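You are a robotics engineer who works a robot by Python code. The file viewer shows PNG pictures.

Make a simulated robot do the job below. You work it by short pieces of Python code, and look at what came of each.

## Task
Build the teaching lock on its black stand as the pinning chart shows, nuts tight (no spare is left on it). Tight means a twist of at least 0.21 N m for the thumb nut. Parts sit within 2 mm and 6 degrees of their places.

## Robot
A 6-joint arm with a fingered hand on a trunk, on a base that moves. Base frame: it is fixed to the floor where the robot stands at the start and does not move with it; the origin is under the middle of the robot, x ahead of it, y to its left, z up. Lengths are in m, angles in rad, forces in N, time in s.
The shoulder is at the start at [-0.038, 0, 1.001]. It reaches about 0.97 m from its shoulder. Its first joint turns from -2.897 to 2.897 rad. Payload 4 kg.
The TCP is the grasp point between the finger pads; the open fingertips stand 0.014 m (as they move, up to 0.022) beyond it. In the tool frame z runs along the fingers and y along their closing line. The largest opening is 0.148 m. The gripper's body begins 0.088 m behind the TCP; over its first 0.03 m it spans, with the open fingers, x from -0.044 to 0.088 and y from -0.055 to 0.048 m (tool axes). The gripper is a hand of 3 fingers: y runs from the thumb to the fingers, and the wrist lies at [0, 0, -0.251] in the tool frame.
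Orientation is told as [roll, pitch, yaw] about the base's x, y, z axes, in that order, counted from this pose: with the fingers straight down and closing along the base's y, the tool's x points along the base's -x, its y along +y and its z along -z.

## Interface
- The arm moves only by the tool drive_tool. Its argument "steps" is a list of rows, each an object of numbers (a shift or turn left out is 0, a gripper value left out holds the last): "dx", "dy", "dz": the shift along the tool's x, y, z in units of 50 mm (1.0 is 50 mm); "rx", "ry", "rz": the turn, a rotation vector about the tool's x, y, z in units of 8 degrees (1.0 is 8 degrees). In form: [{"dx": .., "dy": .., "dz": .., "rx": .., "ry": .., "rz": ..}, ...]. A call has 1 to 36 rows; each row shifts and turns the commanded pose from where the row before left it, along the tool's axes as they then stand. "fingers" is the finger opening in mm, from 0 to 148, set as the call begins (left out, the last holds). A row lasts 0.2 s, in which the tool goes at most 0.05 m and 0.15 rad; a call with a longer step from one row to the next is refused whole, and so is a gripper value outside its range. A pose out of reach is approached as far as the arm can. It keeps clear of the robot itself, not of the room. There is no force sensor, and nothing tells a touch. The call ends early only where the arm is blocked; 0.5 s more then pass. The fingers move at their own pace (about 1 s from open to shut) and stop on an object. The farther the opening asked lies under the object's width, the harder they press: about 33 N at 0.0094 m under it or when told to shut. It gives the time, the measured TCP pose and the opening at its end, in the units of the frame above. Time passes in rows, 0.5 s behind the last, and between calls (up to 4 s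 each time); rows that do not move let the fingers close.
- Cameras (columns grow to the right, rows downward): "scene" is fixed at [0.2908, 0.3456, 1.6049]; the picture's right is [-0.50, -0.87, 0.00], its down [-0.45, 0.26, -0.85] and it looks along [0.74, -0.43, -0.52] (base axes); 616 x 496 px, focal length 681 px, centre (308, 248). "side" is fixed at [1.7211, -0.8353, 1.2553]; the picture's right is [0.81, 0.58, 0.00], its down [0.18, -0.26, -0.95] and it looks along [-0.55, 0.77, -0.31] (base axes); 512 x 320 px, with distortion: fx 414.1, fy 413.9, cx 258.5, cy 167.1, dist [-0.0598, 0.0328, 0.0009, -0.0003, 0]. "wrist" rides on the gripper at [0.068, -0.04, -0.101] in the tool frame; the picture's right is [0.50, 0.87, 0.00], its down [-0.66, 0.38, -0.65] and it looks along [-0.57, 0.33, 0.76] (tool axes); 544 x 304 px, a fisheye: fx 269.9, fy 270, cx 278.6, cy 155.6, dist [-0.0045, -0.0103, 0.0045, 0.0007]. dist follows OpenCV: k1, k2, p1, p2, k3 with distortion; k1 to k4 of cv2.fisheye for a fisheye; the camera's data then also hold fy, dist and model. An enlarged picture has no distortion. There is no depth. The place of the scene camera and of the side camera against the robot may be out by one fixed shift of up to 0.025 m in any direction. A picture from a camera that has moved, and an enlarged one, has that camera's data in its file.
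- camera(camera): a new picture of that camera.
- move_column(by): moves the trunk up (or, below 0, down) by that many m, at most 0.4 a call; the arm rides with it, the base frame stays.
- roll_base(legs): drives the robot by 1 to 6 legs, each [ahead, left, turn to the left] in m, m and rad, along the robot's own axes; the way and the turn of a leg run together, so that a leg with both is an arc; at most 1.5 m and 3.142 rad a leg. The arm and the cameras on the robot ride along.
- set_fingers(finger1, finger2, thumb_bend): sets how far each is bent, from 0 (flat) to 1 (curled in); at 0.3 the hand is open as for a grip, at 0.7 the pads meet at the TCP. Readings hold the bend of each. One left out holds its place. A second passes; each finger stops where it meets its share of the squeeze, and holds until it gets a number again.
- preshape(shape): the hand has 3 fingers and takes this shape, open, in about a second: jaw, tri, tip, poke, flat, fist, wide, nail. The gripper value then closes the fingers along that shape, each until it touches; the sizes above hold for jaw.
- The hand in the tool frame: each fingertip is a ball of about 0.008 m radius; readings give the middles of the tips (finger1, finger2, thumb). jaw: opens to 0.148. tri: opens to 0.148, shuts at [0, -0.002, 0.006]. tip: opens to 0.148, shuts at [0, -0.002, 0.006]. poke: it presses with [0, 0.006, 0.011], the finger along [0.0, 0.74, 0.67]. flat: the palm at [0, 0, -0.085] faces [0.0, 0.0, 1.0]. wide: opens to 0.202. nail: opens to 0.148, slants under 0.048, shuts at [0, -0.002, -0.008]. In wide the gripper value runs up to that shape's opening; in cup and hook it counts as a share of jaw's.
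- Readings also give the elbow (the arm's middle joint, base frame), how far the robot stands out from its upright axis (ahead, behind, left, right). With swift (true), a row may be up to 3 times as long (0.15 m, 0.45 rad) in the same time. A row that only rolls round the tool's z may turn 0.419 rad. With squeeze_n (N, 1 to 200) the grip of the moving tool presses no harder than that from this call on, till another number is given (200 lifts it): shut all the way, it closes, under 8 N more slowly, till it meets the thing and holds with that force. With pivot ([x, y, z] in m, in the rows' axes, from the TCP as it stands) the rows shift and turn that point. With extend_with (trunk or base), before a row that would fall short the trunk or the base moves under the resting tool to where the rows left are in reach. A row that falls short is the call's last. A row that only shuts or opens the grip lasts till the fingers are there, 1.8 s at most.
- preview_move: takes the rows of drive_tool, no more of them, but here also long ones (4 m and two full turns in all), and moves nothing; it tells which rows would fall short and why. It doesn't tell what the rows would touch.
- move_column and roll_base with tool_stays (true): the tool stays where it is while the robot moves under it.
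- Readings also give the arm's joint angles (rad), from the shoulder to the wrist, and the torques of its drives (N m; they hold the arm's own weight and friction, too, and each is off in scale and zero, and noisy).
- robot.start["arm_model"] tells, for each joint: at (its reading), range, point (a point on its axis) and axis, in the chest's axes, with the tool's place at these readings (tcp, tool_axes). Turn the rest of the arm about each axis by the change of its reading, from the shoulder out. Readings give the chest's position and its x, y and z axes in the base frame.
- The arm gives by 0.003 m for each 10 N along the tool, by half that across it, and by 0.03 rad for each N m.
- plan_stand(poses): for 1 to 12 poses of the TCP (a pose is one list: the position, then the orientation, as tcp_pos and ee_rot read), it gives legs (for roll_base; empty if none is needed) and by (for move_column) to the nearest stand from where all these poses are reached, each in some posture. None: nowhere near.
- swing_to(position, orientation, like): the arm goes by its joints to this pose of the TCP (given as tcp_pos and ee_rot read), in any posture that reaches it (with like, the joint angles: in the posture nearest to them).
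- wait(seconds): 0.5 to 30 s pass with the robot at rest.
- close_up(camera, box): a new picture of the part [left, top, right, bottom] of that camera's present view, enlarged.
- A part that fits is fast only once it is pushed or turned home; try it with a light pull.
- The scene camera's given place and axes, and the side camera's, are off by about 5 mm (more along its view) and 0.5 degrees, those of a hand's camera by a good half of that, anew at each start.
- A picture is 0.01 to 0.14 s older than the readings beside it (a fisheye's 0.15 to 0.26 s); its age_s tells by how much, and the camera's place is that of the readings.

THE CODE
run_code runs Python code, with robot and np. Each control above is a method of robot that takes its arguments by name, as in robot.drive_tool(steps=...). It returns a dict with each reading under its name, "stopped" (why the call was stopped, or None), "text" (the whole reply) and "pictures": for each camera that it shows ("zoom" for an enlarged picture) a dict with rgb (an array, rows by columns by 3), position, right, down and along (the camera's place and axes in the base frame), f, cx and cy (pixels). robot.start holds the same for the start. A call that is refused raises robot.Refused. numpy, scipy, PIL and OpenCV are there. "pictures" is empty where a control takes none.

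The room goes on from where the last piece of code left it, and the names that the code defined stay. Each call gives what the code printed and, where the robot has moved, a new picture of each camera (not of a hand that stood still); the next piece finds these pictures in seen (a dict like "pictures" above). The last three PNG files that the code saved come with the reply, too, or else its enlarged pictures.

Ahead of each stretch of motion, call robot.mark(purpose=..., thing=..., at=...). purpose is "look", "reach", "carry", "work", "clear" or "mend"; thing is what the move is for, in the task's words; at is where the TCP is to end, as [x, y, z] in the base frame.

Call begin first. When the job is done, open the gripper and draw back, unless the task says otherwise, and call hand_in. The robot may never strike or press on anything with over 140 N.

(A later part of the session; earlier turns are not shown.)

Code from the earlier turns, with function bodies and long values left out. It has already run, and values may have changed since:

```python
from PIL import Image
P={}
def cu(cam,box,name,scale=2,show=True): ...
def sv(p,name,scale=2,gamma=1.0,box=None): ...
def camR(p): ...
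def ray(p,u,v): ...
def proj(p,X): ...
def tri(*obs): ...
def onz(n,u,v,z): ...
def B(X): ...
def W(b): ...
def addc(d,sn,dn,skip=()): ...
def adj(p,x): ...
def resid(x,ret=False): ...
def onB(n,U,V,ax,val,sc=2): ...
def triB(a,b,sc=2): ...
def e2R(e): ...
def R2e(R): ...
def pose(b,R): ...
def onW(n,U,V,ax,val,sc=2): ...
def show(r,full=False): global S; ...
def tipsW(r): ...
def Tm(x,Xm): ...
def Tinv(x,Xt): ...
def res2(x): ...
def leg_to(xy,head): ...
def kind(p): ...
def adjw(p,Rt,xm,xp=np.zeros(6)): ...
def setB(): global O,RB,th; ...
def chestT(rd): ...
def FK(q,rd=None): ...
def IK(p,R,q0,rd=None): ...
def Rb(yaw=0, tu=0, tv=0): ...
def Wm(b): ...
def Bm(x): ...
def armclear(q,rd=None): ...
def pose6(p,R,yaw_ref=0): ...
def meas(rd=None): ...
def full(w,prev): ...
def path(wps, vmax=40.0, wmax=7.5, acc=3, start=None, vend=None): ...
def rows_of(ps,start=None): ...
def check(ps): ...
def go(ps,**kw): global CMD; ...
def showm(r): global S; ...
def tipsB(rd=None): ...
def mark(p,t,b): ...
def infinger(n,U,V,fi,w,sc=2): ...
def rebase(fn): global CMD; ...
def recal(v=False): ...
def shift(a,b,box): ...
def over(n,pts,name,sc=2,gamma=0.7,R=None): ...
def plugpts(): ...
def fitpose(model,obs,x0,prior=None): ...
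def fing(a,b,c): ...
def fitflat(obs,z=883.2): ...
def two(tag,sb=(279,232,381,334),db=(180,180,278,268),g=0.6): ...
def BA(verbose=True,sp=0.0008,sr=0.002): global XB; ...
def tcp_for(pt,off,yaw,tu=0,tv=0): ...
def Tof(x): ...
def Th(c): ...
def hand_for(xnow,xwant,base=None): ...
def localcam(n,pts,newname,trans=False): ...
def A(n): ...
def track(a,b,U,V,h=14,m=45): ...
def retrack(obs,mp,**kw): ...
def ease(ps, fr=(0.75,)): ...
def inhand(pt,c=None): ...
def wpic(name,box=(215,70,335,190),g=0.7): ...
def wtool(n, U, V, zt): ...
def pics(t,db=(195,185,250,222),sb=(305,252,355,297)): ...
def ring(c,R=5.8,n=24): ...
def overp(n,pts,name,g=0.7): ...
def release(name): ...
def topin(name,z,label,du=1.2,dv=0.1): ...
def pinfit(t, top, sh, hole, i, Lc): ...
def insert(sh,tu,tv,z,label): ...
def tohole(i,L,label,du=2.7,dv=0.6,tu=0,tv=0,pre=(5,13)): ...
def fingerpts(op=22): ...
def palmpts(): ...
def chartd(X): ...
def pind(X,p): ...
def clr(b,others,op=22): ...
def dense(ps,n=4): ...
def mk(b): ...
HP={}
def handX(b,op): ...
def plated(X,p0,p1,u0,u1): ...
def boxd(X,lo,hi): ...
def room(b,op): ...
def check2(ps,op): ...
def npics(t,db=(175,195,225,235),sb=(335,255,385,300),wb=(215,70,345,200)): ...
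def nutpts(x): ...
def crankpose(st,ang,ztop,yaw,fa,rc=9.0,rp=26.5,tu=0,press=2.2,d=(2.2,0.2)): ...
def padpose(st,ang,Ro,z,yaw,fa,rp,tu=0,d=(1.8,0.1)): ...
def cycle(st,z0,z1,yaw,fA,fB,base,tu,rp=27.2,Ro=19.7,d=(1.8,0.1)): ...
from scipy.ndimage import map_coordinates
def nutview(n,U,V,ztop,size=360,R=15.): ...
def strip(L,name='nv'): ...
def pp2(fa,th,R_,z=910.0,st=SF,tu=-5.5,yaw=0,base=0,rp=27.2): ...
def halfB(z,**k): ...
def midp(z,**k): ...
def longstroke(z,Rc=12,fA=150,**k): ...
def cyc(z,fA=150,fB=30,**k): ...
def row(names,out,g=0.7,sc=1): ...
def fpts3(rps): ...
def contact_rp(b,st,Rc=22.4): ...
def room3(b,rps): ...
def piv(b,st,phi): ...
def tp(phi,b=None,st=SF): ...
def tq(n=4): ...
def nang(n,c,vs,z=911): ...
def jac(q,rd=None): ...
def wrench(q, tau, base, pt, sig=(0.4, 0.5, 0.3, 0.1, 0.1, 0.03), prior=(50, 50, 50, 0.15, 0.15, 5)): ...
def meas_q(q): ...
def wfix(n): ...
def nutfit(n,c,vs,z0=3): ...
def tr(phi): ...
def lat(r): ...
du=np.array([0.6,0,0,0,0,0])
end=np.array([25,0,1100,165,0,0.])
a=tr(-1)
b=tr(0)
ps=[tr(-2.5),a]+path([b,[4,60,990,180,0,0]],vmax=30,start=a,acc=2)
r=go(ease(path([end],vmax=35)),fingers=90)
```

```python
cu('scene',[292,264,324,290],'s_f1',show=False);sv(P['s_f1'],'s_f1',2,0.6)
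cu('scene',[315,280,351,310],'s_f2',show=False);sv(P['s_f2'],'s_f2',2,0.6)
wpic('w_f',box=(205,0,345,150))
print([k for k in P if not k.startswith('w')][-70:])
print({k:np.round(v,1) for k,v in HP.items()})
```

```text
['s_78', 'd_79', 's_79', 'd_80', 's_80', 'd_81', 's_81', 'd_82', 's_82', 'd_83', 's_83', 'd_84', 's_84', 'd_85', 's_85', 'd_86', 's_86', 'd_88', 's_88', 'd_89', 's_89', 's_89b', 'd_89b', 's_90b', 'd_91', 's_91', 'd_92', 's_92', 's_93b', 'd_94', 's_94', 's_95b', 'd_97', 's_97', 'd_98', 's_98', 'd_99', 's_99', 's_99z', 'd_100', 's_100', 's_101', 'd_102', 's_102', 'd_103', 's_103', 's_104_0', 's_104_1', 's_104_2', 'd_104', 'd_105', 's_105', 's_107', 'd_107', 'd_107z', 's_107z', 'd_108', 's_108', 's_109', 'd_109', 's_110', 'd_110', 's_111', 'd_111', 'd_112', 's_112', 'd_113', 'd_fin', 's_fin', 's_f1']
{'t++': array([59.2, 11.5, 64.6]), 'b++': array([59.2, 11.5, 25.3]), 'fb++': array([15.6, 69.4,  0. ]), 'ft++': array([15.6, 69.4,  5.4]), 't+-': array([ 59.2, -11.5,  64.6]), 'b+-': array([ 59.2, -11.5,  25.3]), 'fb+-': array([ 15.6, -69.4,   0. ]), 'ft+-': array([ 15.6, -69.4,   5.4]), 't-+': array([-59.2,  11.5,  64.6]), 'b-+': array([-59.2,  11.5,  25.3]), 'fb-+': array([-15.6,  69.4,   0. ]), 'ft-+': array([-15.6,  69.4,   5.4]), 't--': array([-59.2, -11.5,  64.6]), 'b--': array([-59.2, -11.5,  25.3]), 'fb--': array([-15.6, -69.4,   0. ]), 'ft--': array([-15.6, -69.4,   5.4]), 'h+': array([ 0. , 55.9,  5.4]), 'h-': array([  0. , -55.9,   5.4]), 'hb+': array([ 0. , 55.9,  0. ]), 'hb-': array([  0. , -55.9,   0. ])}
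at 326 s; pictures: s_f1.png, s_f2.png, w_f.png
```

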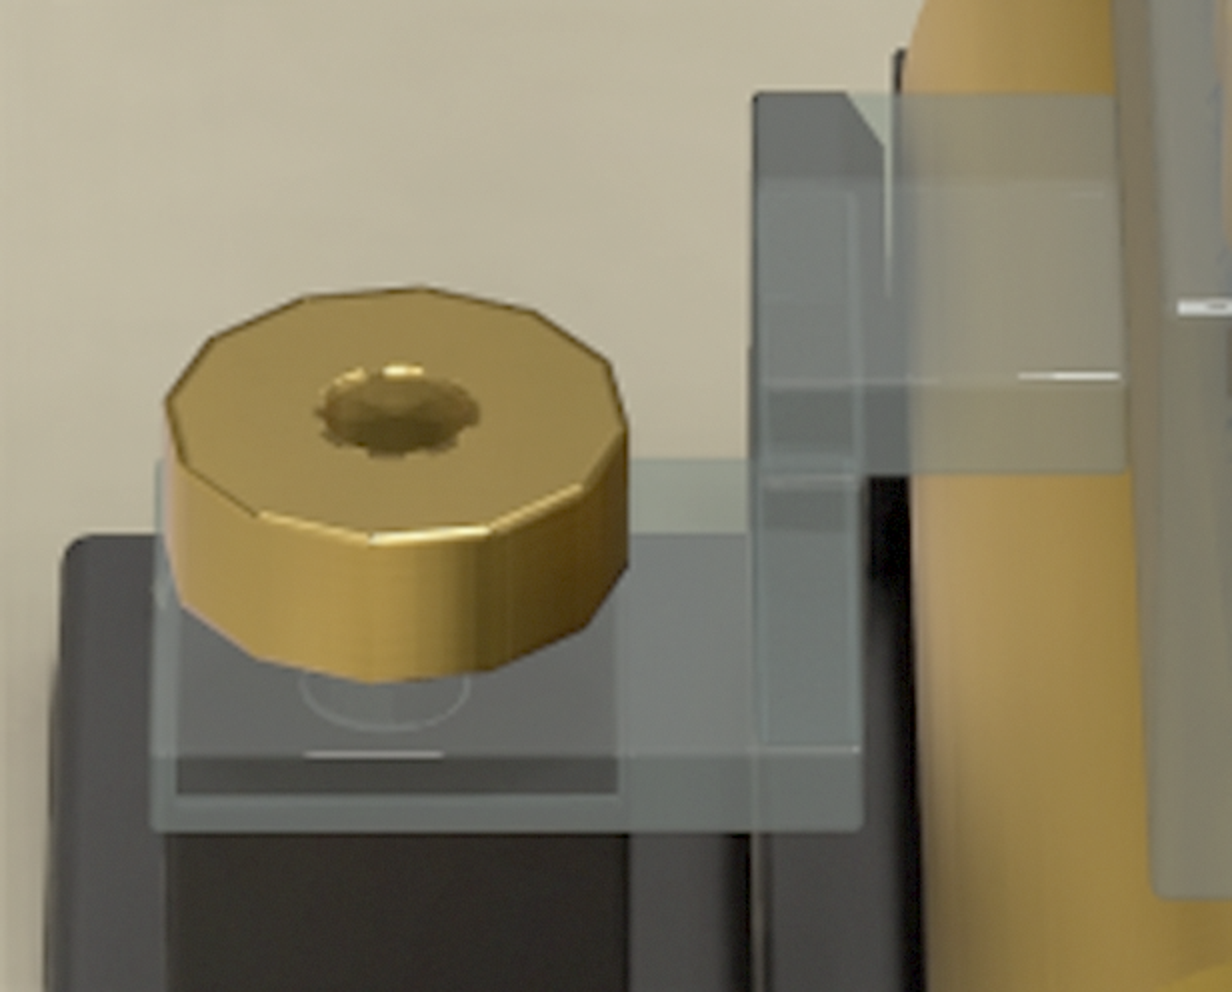

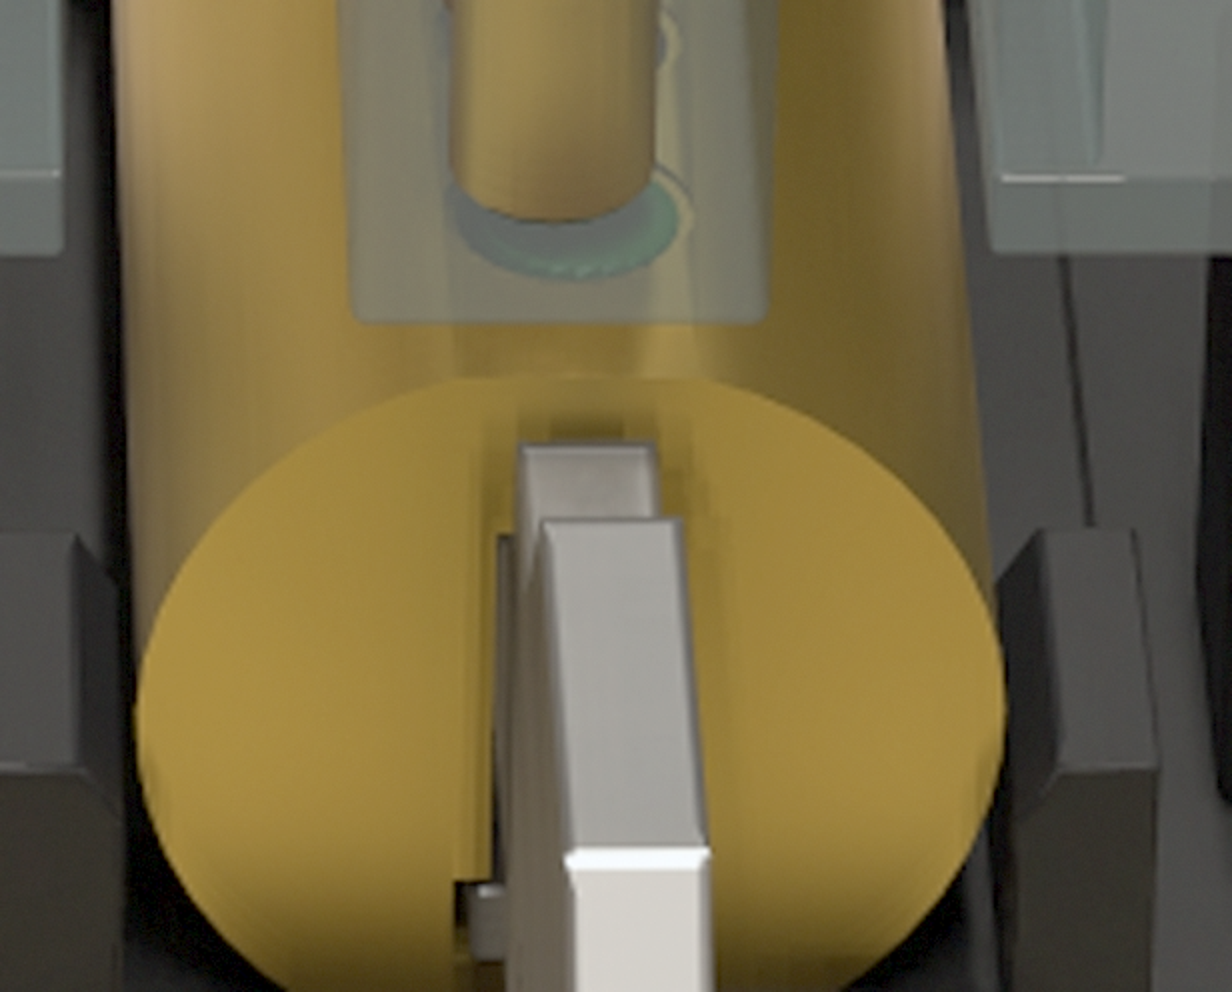

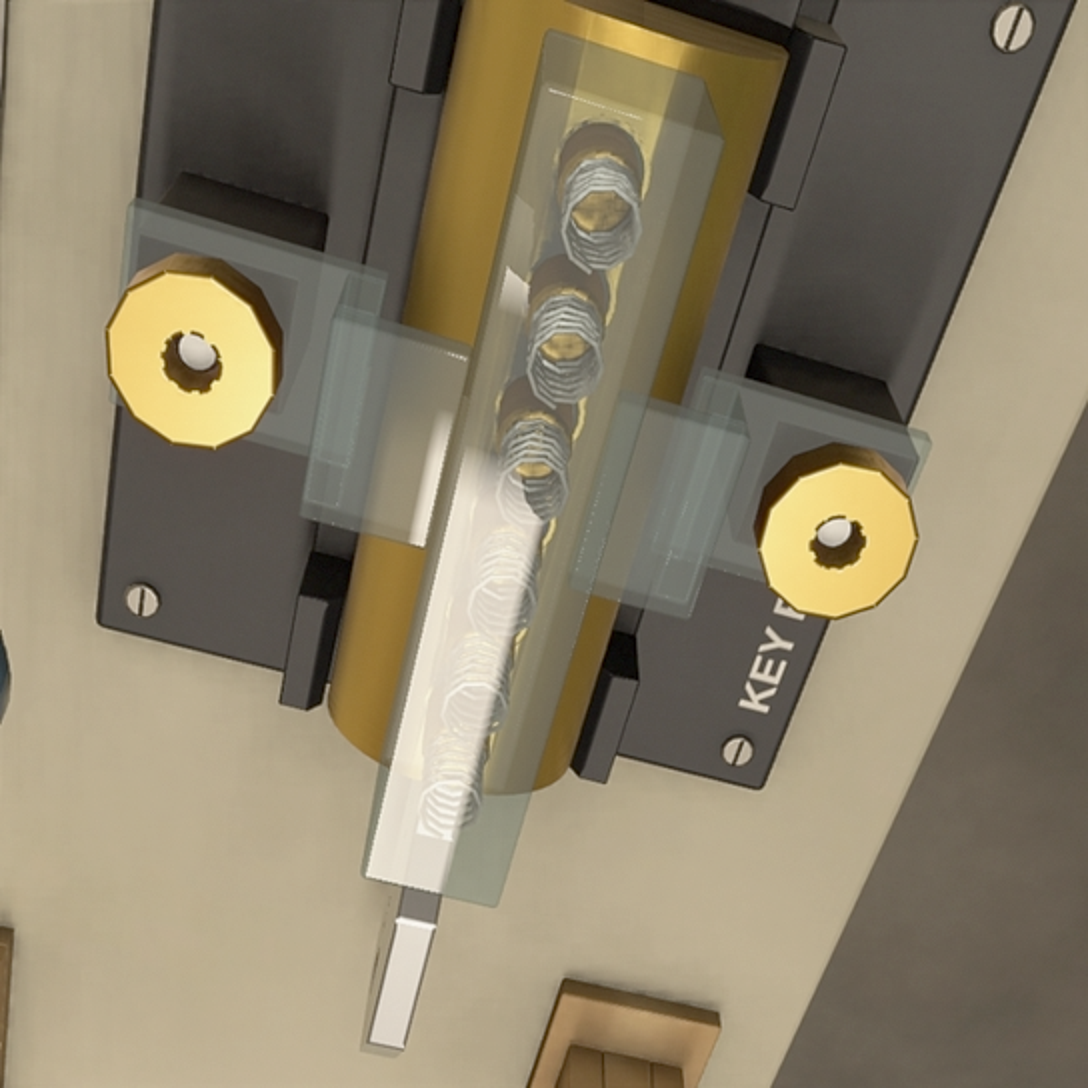

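```python
nang('s_f1',(397,411),[(305,298),(422,288),(532,309),(608,361),(627,427),(583,489),(492,532),(372,540),(260,516),(184,464),(165,400),(211,339)],z=910.9)
x=fitpose(HP,[('s_fin','t++',535,69),('s_fin','t+-',645,69),('s_fin','b-+',548,537),('s_fin','b--',663,537),('s_fin','fb-+',264,518),('s_fin','fb--',926,518),('d_fin','ft+-',293,372),('d_fin','fb+-',293,385),('d_fin','fb++',689,299),('d_fin','t--',380,92)],[0.2,0.6,891.4,0,0,0])
# key: compare the bow with earlier pictures taken after it was pushed home
for n in P:
    p=P[n]
    if kind(p)=='w': continue
    px=proj(A(n),np.array([Wm([-100,0,923])]))[0];h,w=p['rgb'].shape[:2]
    if 20<px[0]<w-20 and 20<px[1]<h-20 and n[0]=='s': print(n,np.round(px),round(p['f']),end='; ')
print();print(onB('s_fin',627,689,2,923),onB('s_fin',630,821,2,923),onB('s_f2',588,443,0,-67))
print('chart corner now',onB('s_fin',149,20,2,843))
a=robot.start['pictures']['scene']['rgb'].astype(float);b=seen['scene']['rgb'].astype(float)
Image.fromarray(np.hstack([a,b,np.clip(np.abs(a-b)*3,0,255)]).astype(np.uint8)).save('diff.png')
```

```text
s_f1 [  0.1  55.9 910.9] [  24.   -6.  -36.  -67.  -98. -127. -157.  174.  144.  114.   85.   55.] [24.3 23.6 24.  22.8 22.5 22.6 23.3 23.8 24.1 24.3 25.  24.9]
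pose [  1.4   0.7 891.1   0.2  -0.6  -0. ] res [ 1.1  0.6 -0.6  0.7  0.5  0.3 -0.2  0.4  1.  -1.2 -0.7 -0.8  0.1 -1.   0.6  0.2  0.5  0.3 -0.2 -0.4]
s_stand [324. 277.] 4115; s_all [429. 289.] 939; scene0 [333. 300.] 681; side0 [208. 191.] 414; s_f2 [303. 325.] 10902; s_16 [321. 330.] 3313; s_17 [321. 330.] 3313; s_18 [321. 330.] 3313; s_19 [321. 330.] 3313; s_23 [296.  73.] 3380; s_26 [296. 148.] 3380; s_27 [296. 148.] 3380; s_63 [309. 402.] 4224; s_64 [313. 400.] 5247; s_65 [313. 400.] 5247; s_66 [313. 400.] 5247; s_fin [309. 315.] 3072; 
[-119.7   -1.1  923. ] [-161.5   -0.   923. ] [-67.   -0.4 913.8]
chart corner now [278.9 103.6 843. ]
at 326 s; pictures: diff.png
```

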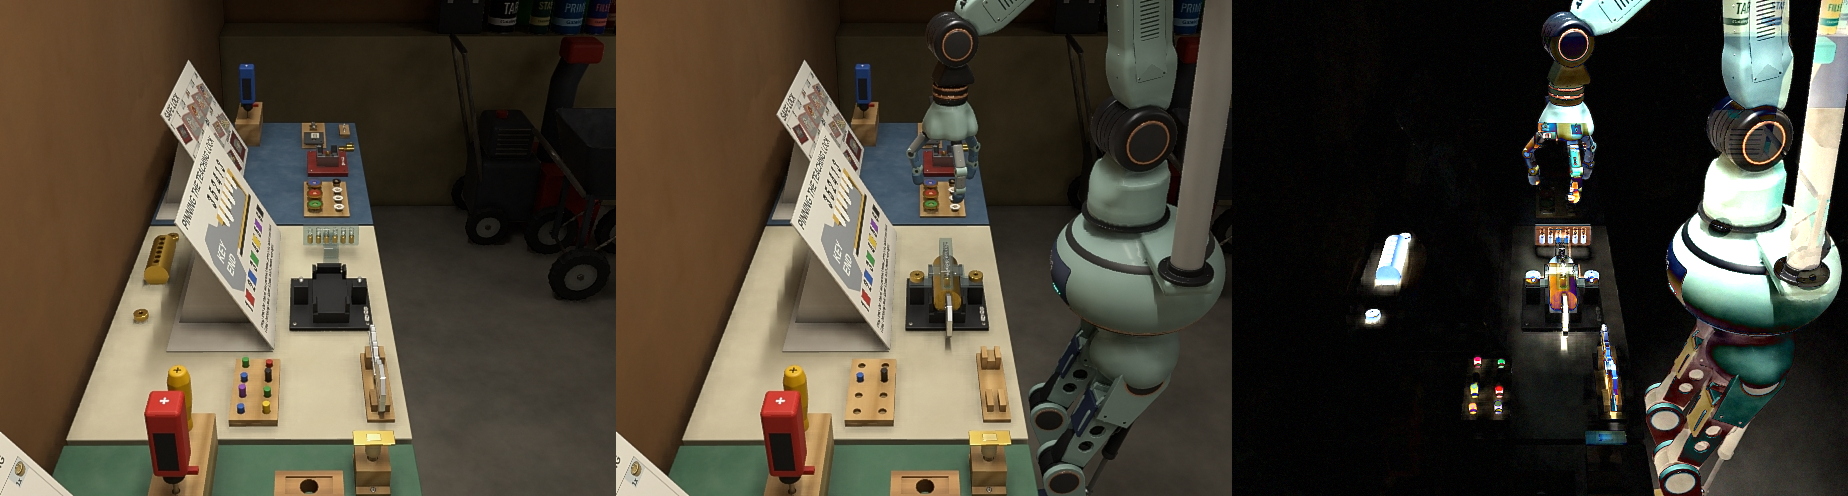

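```python
def warp(src,dst):
    h,w=P[dst]['rgb'].shape[:2];p=P[dst];uu,vv=np.meshgrid(np.arange(w)+.5,np.arange(h)+.5)
    d=np.array(p['along'])+((uu-p['cx'])/p['f'])[...,None]*np.array(p['right'])+((vv-p['cy'])/p['f'])[...,None]*np.array(p['down'])
    s=P[src];z=d@np.array(s['along']);U=s['cx']+s['f']*(d@np.array(s['right']))/z;V=s['cy']+s['f']*(d@np.array(s['down']))/z
    return np.stack([map_coordinates(s['rgb'][:,:,k].astype(float),[V-.5,U-.5],order=1) for k in range(3)],2)
ims=[warp('s_27','s_f2'),warp('s_66','s_f2'),P['s_f2']['rgb'].astype(float)]
Image.fromarray((255*(np.hstack(ims)/255.)**0.65).astype(np.uint8)).save('keycmp.png')
```

```text
at 326 s; pictures: keycmp.png
```

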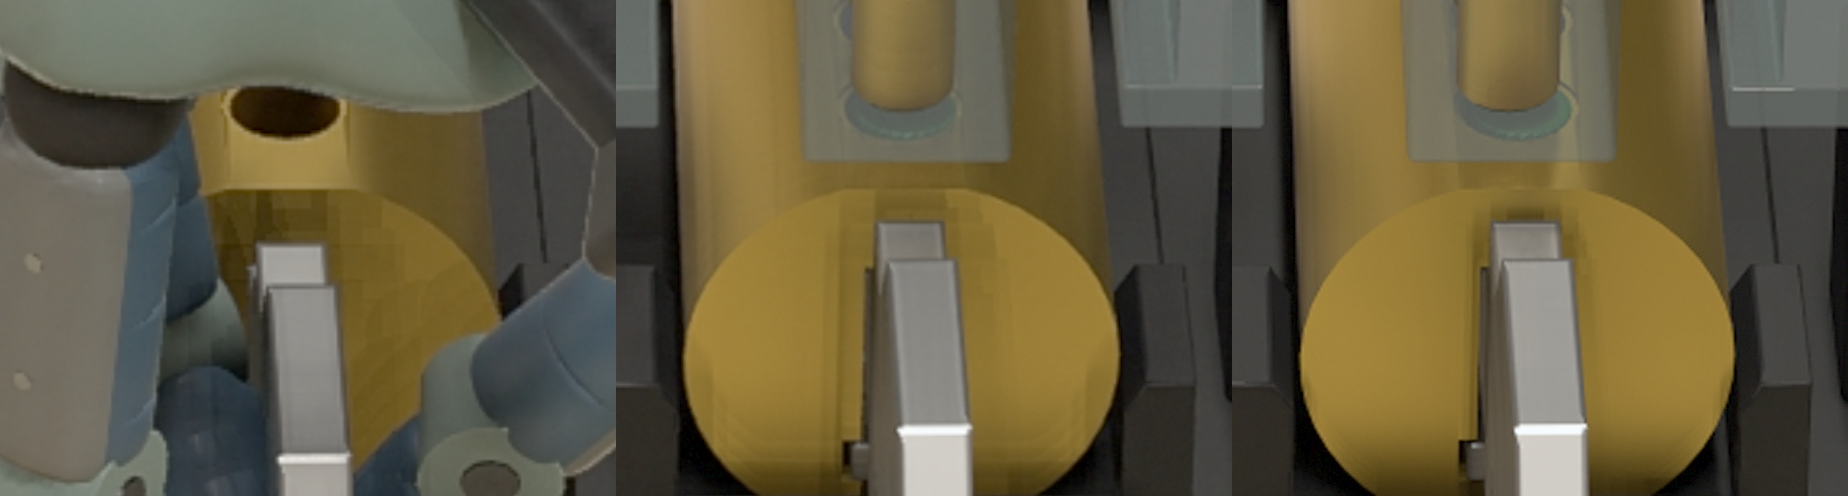

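Request:
hand_in()

```text
Handed in.
```

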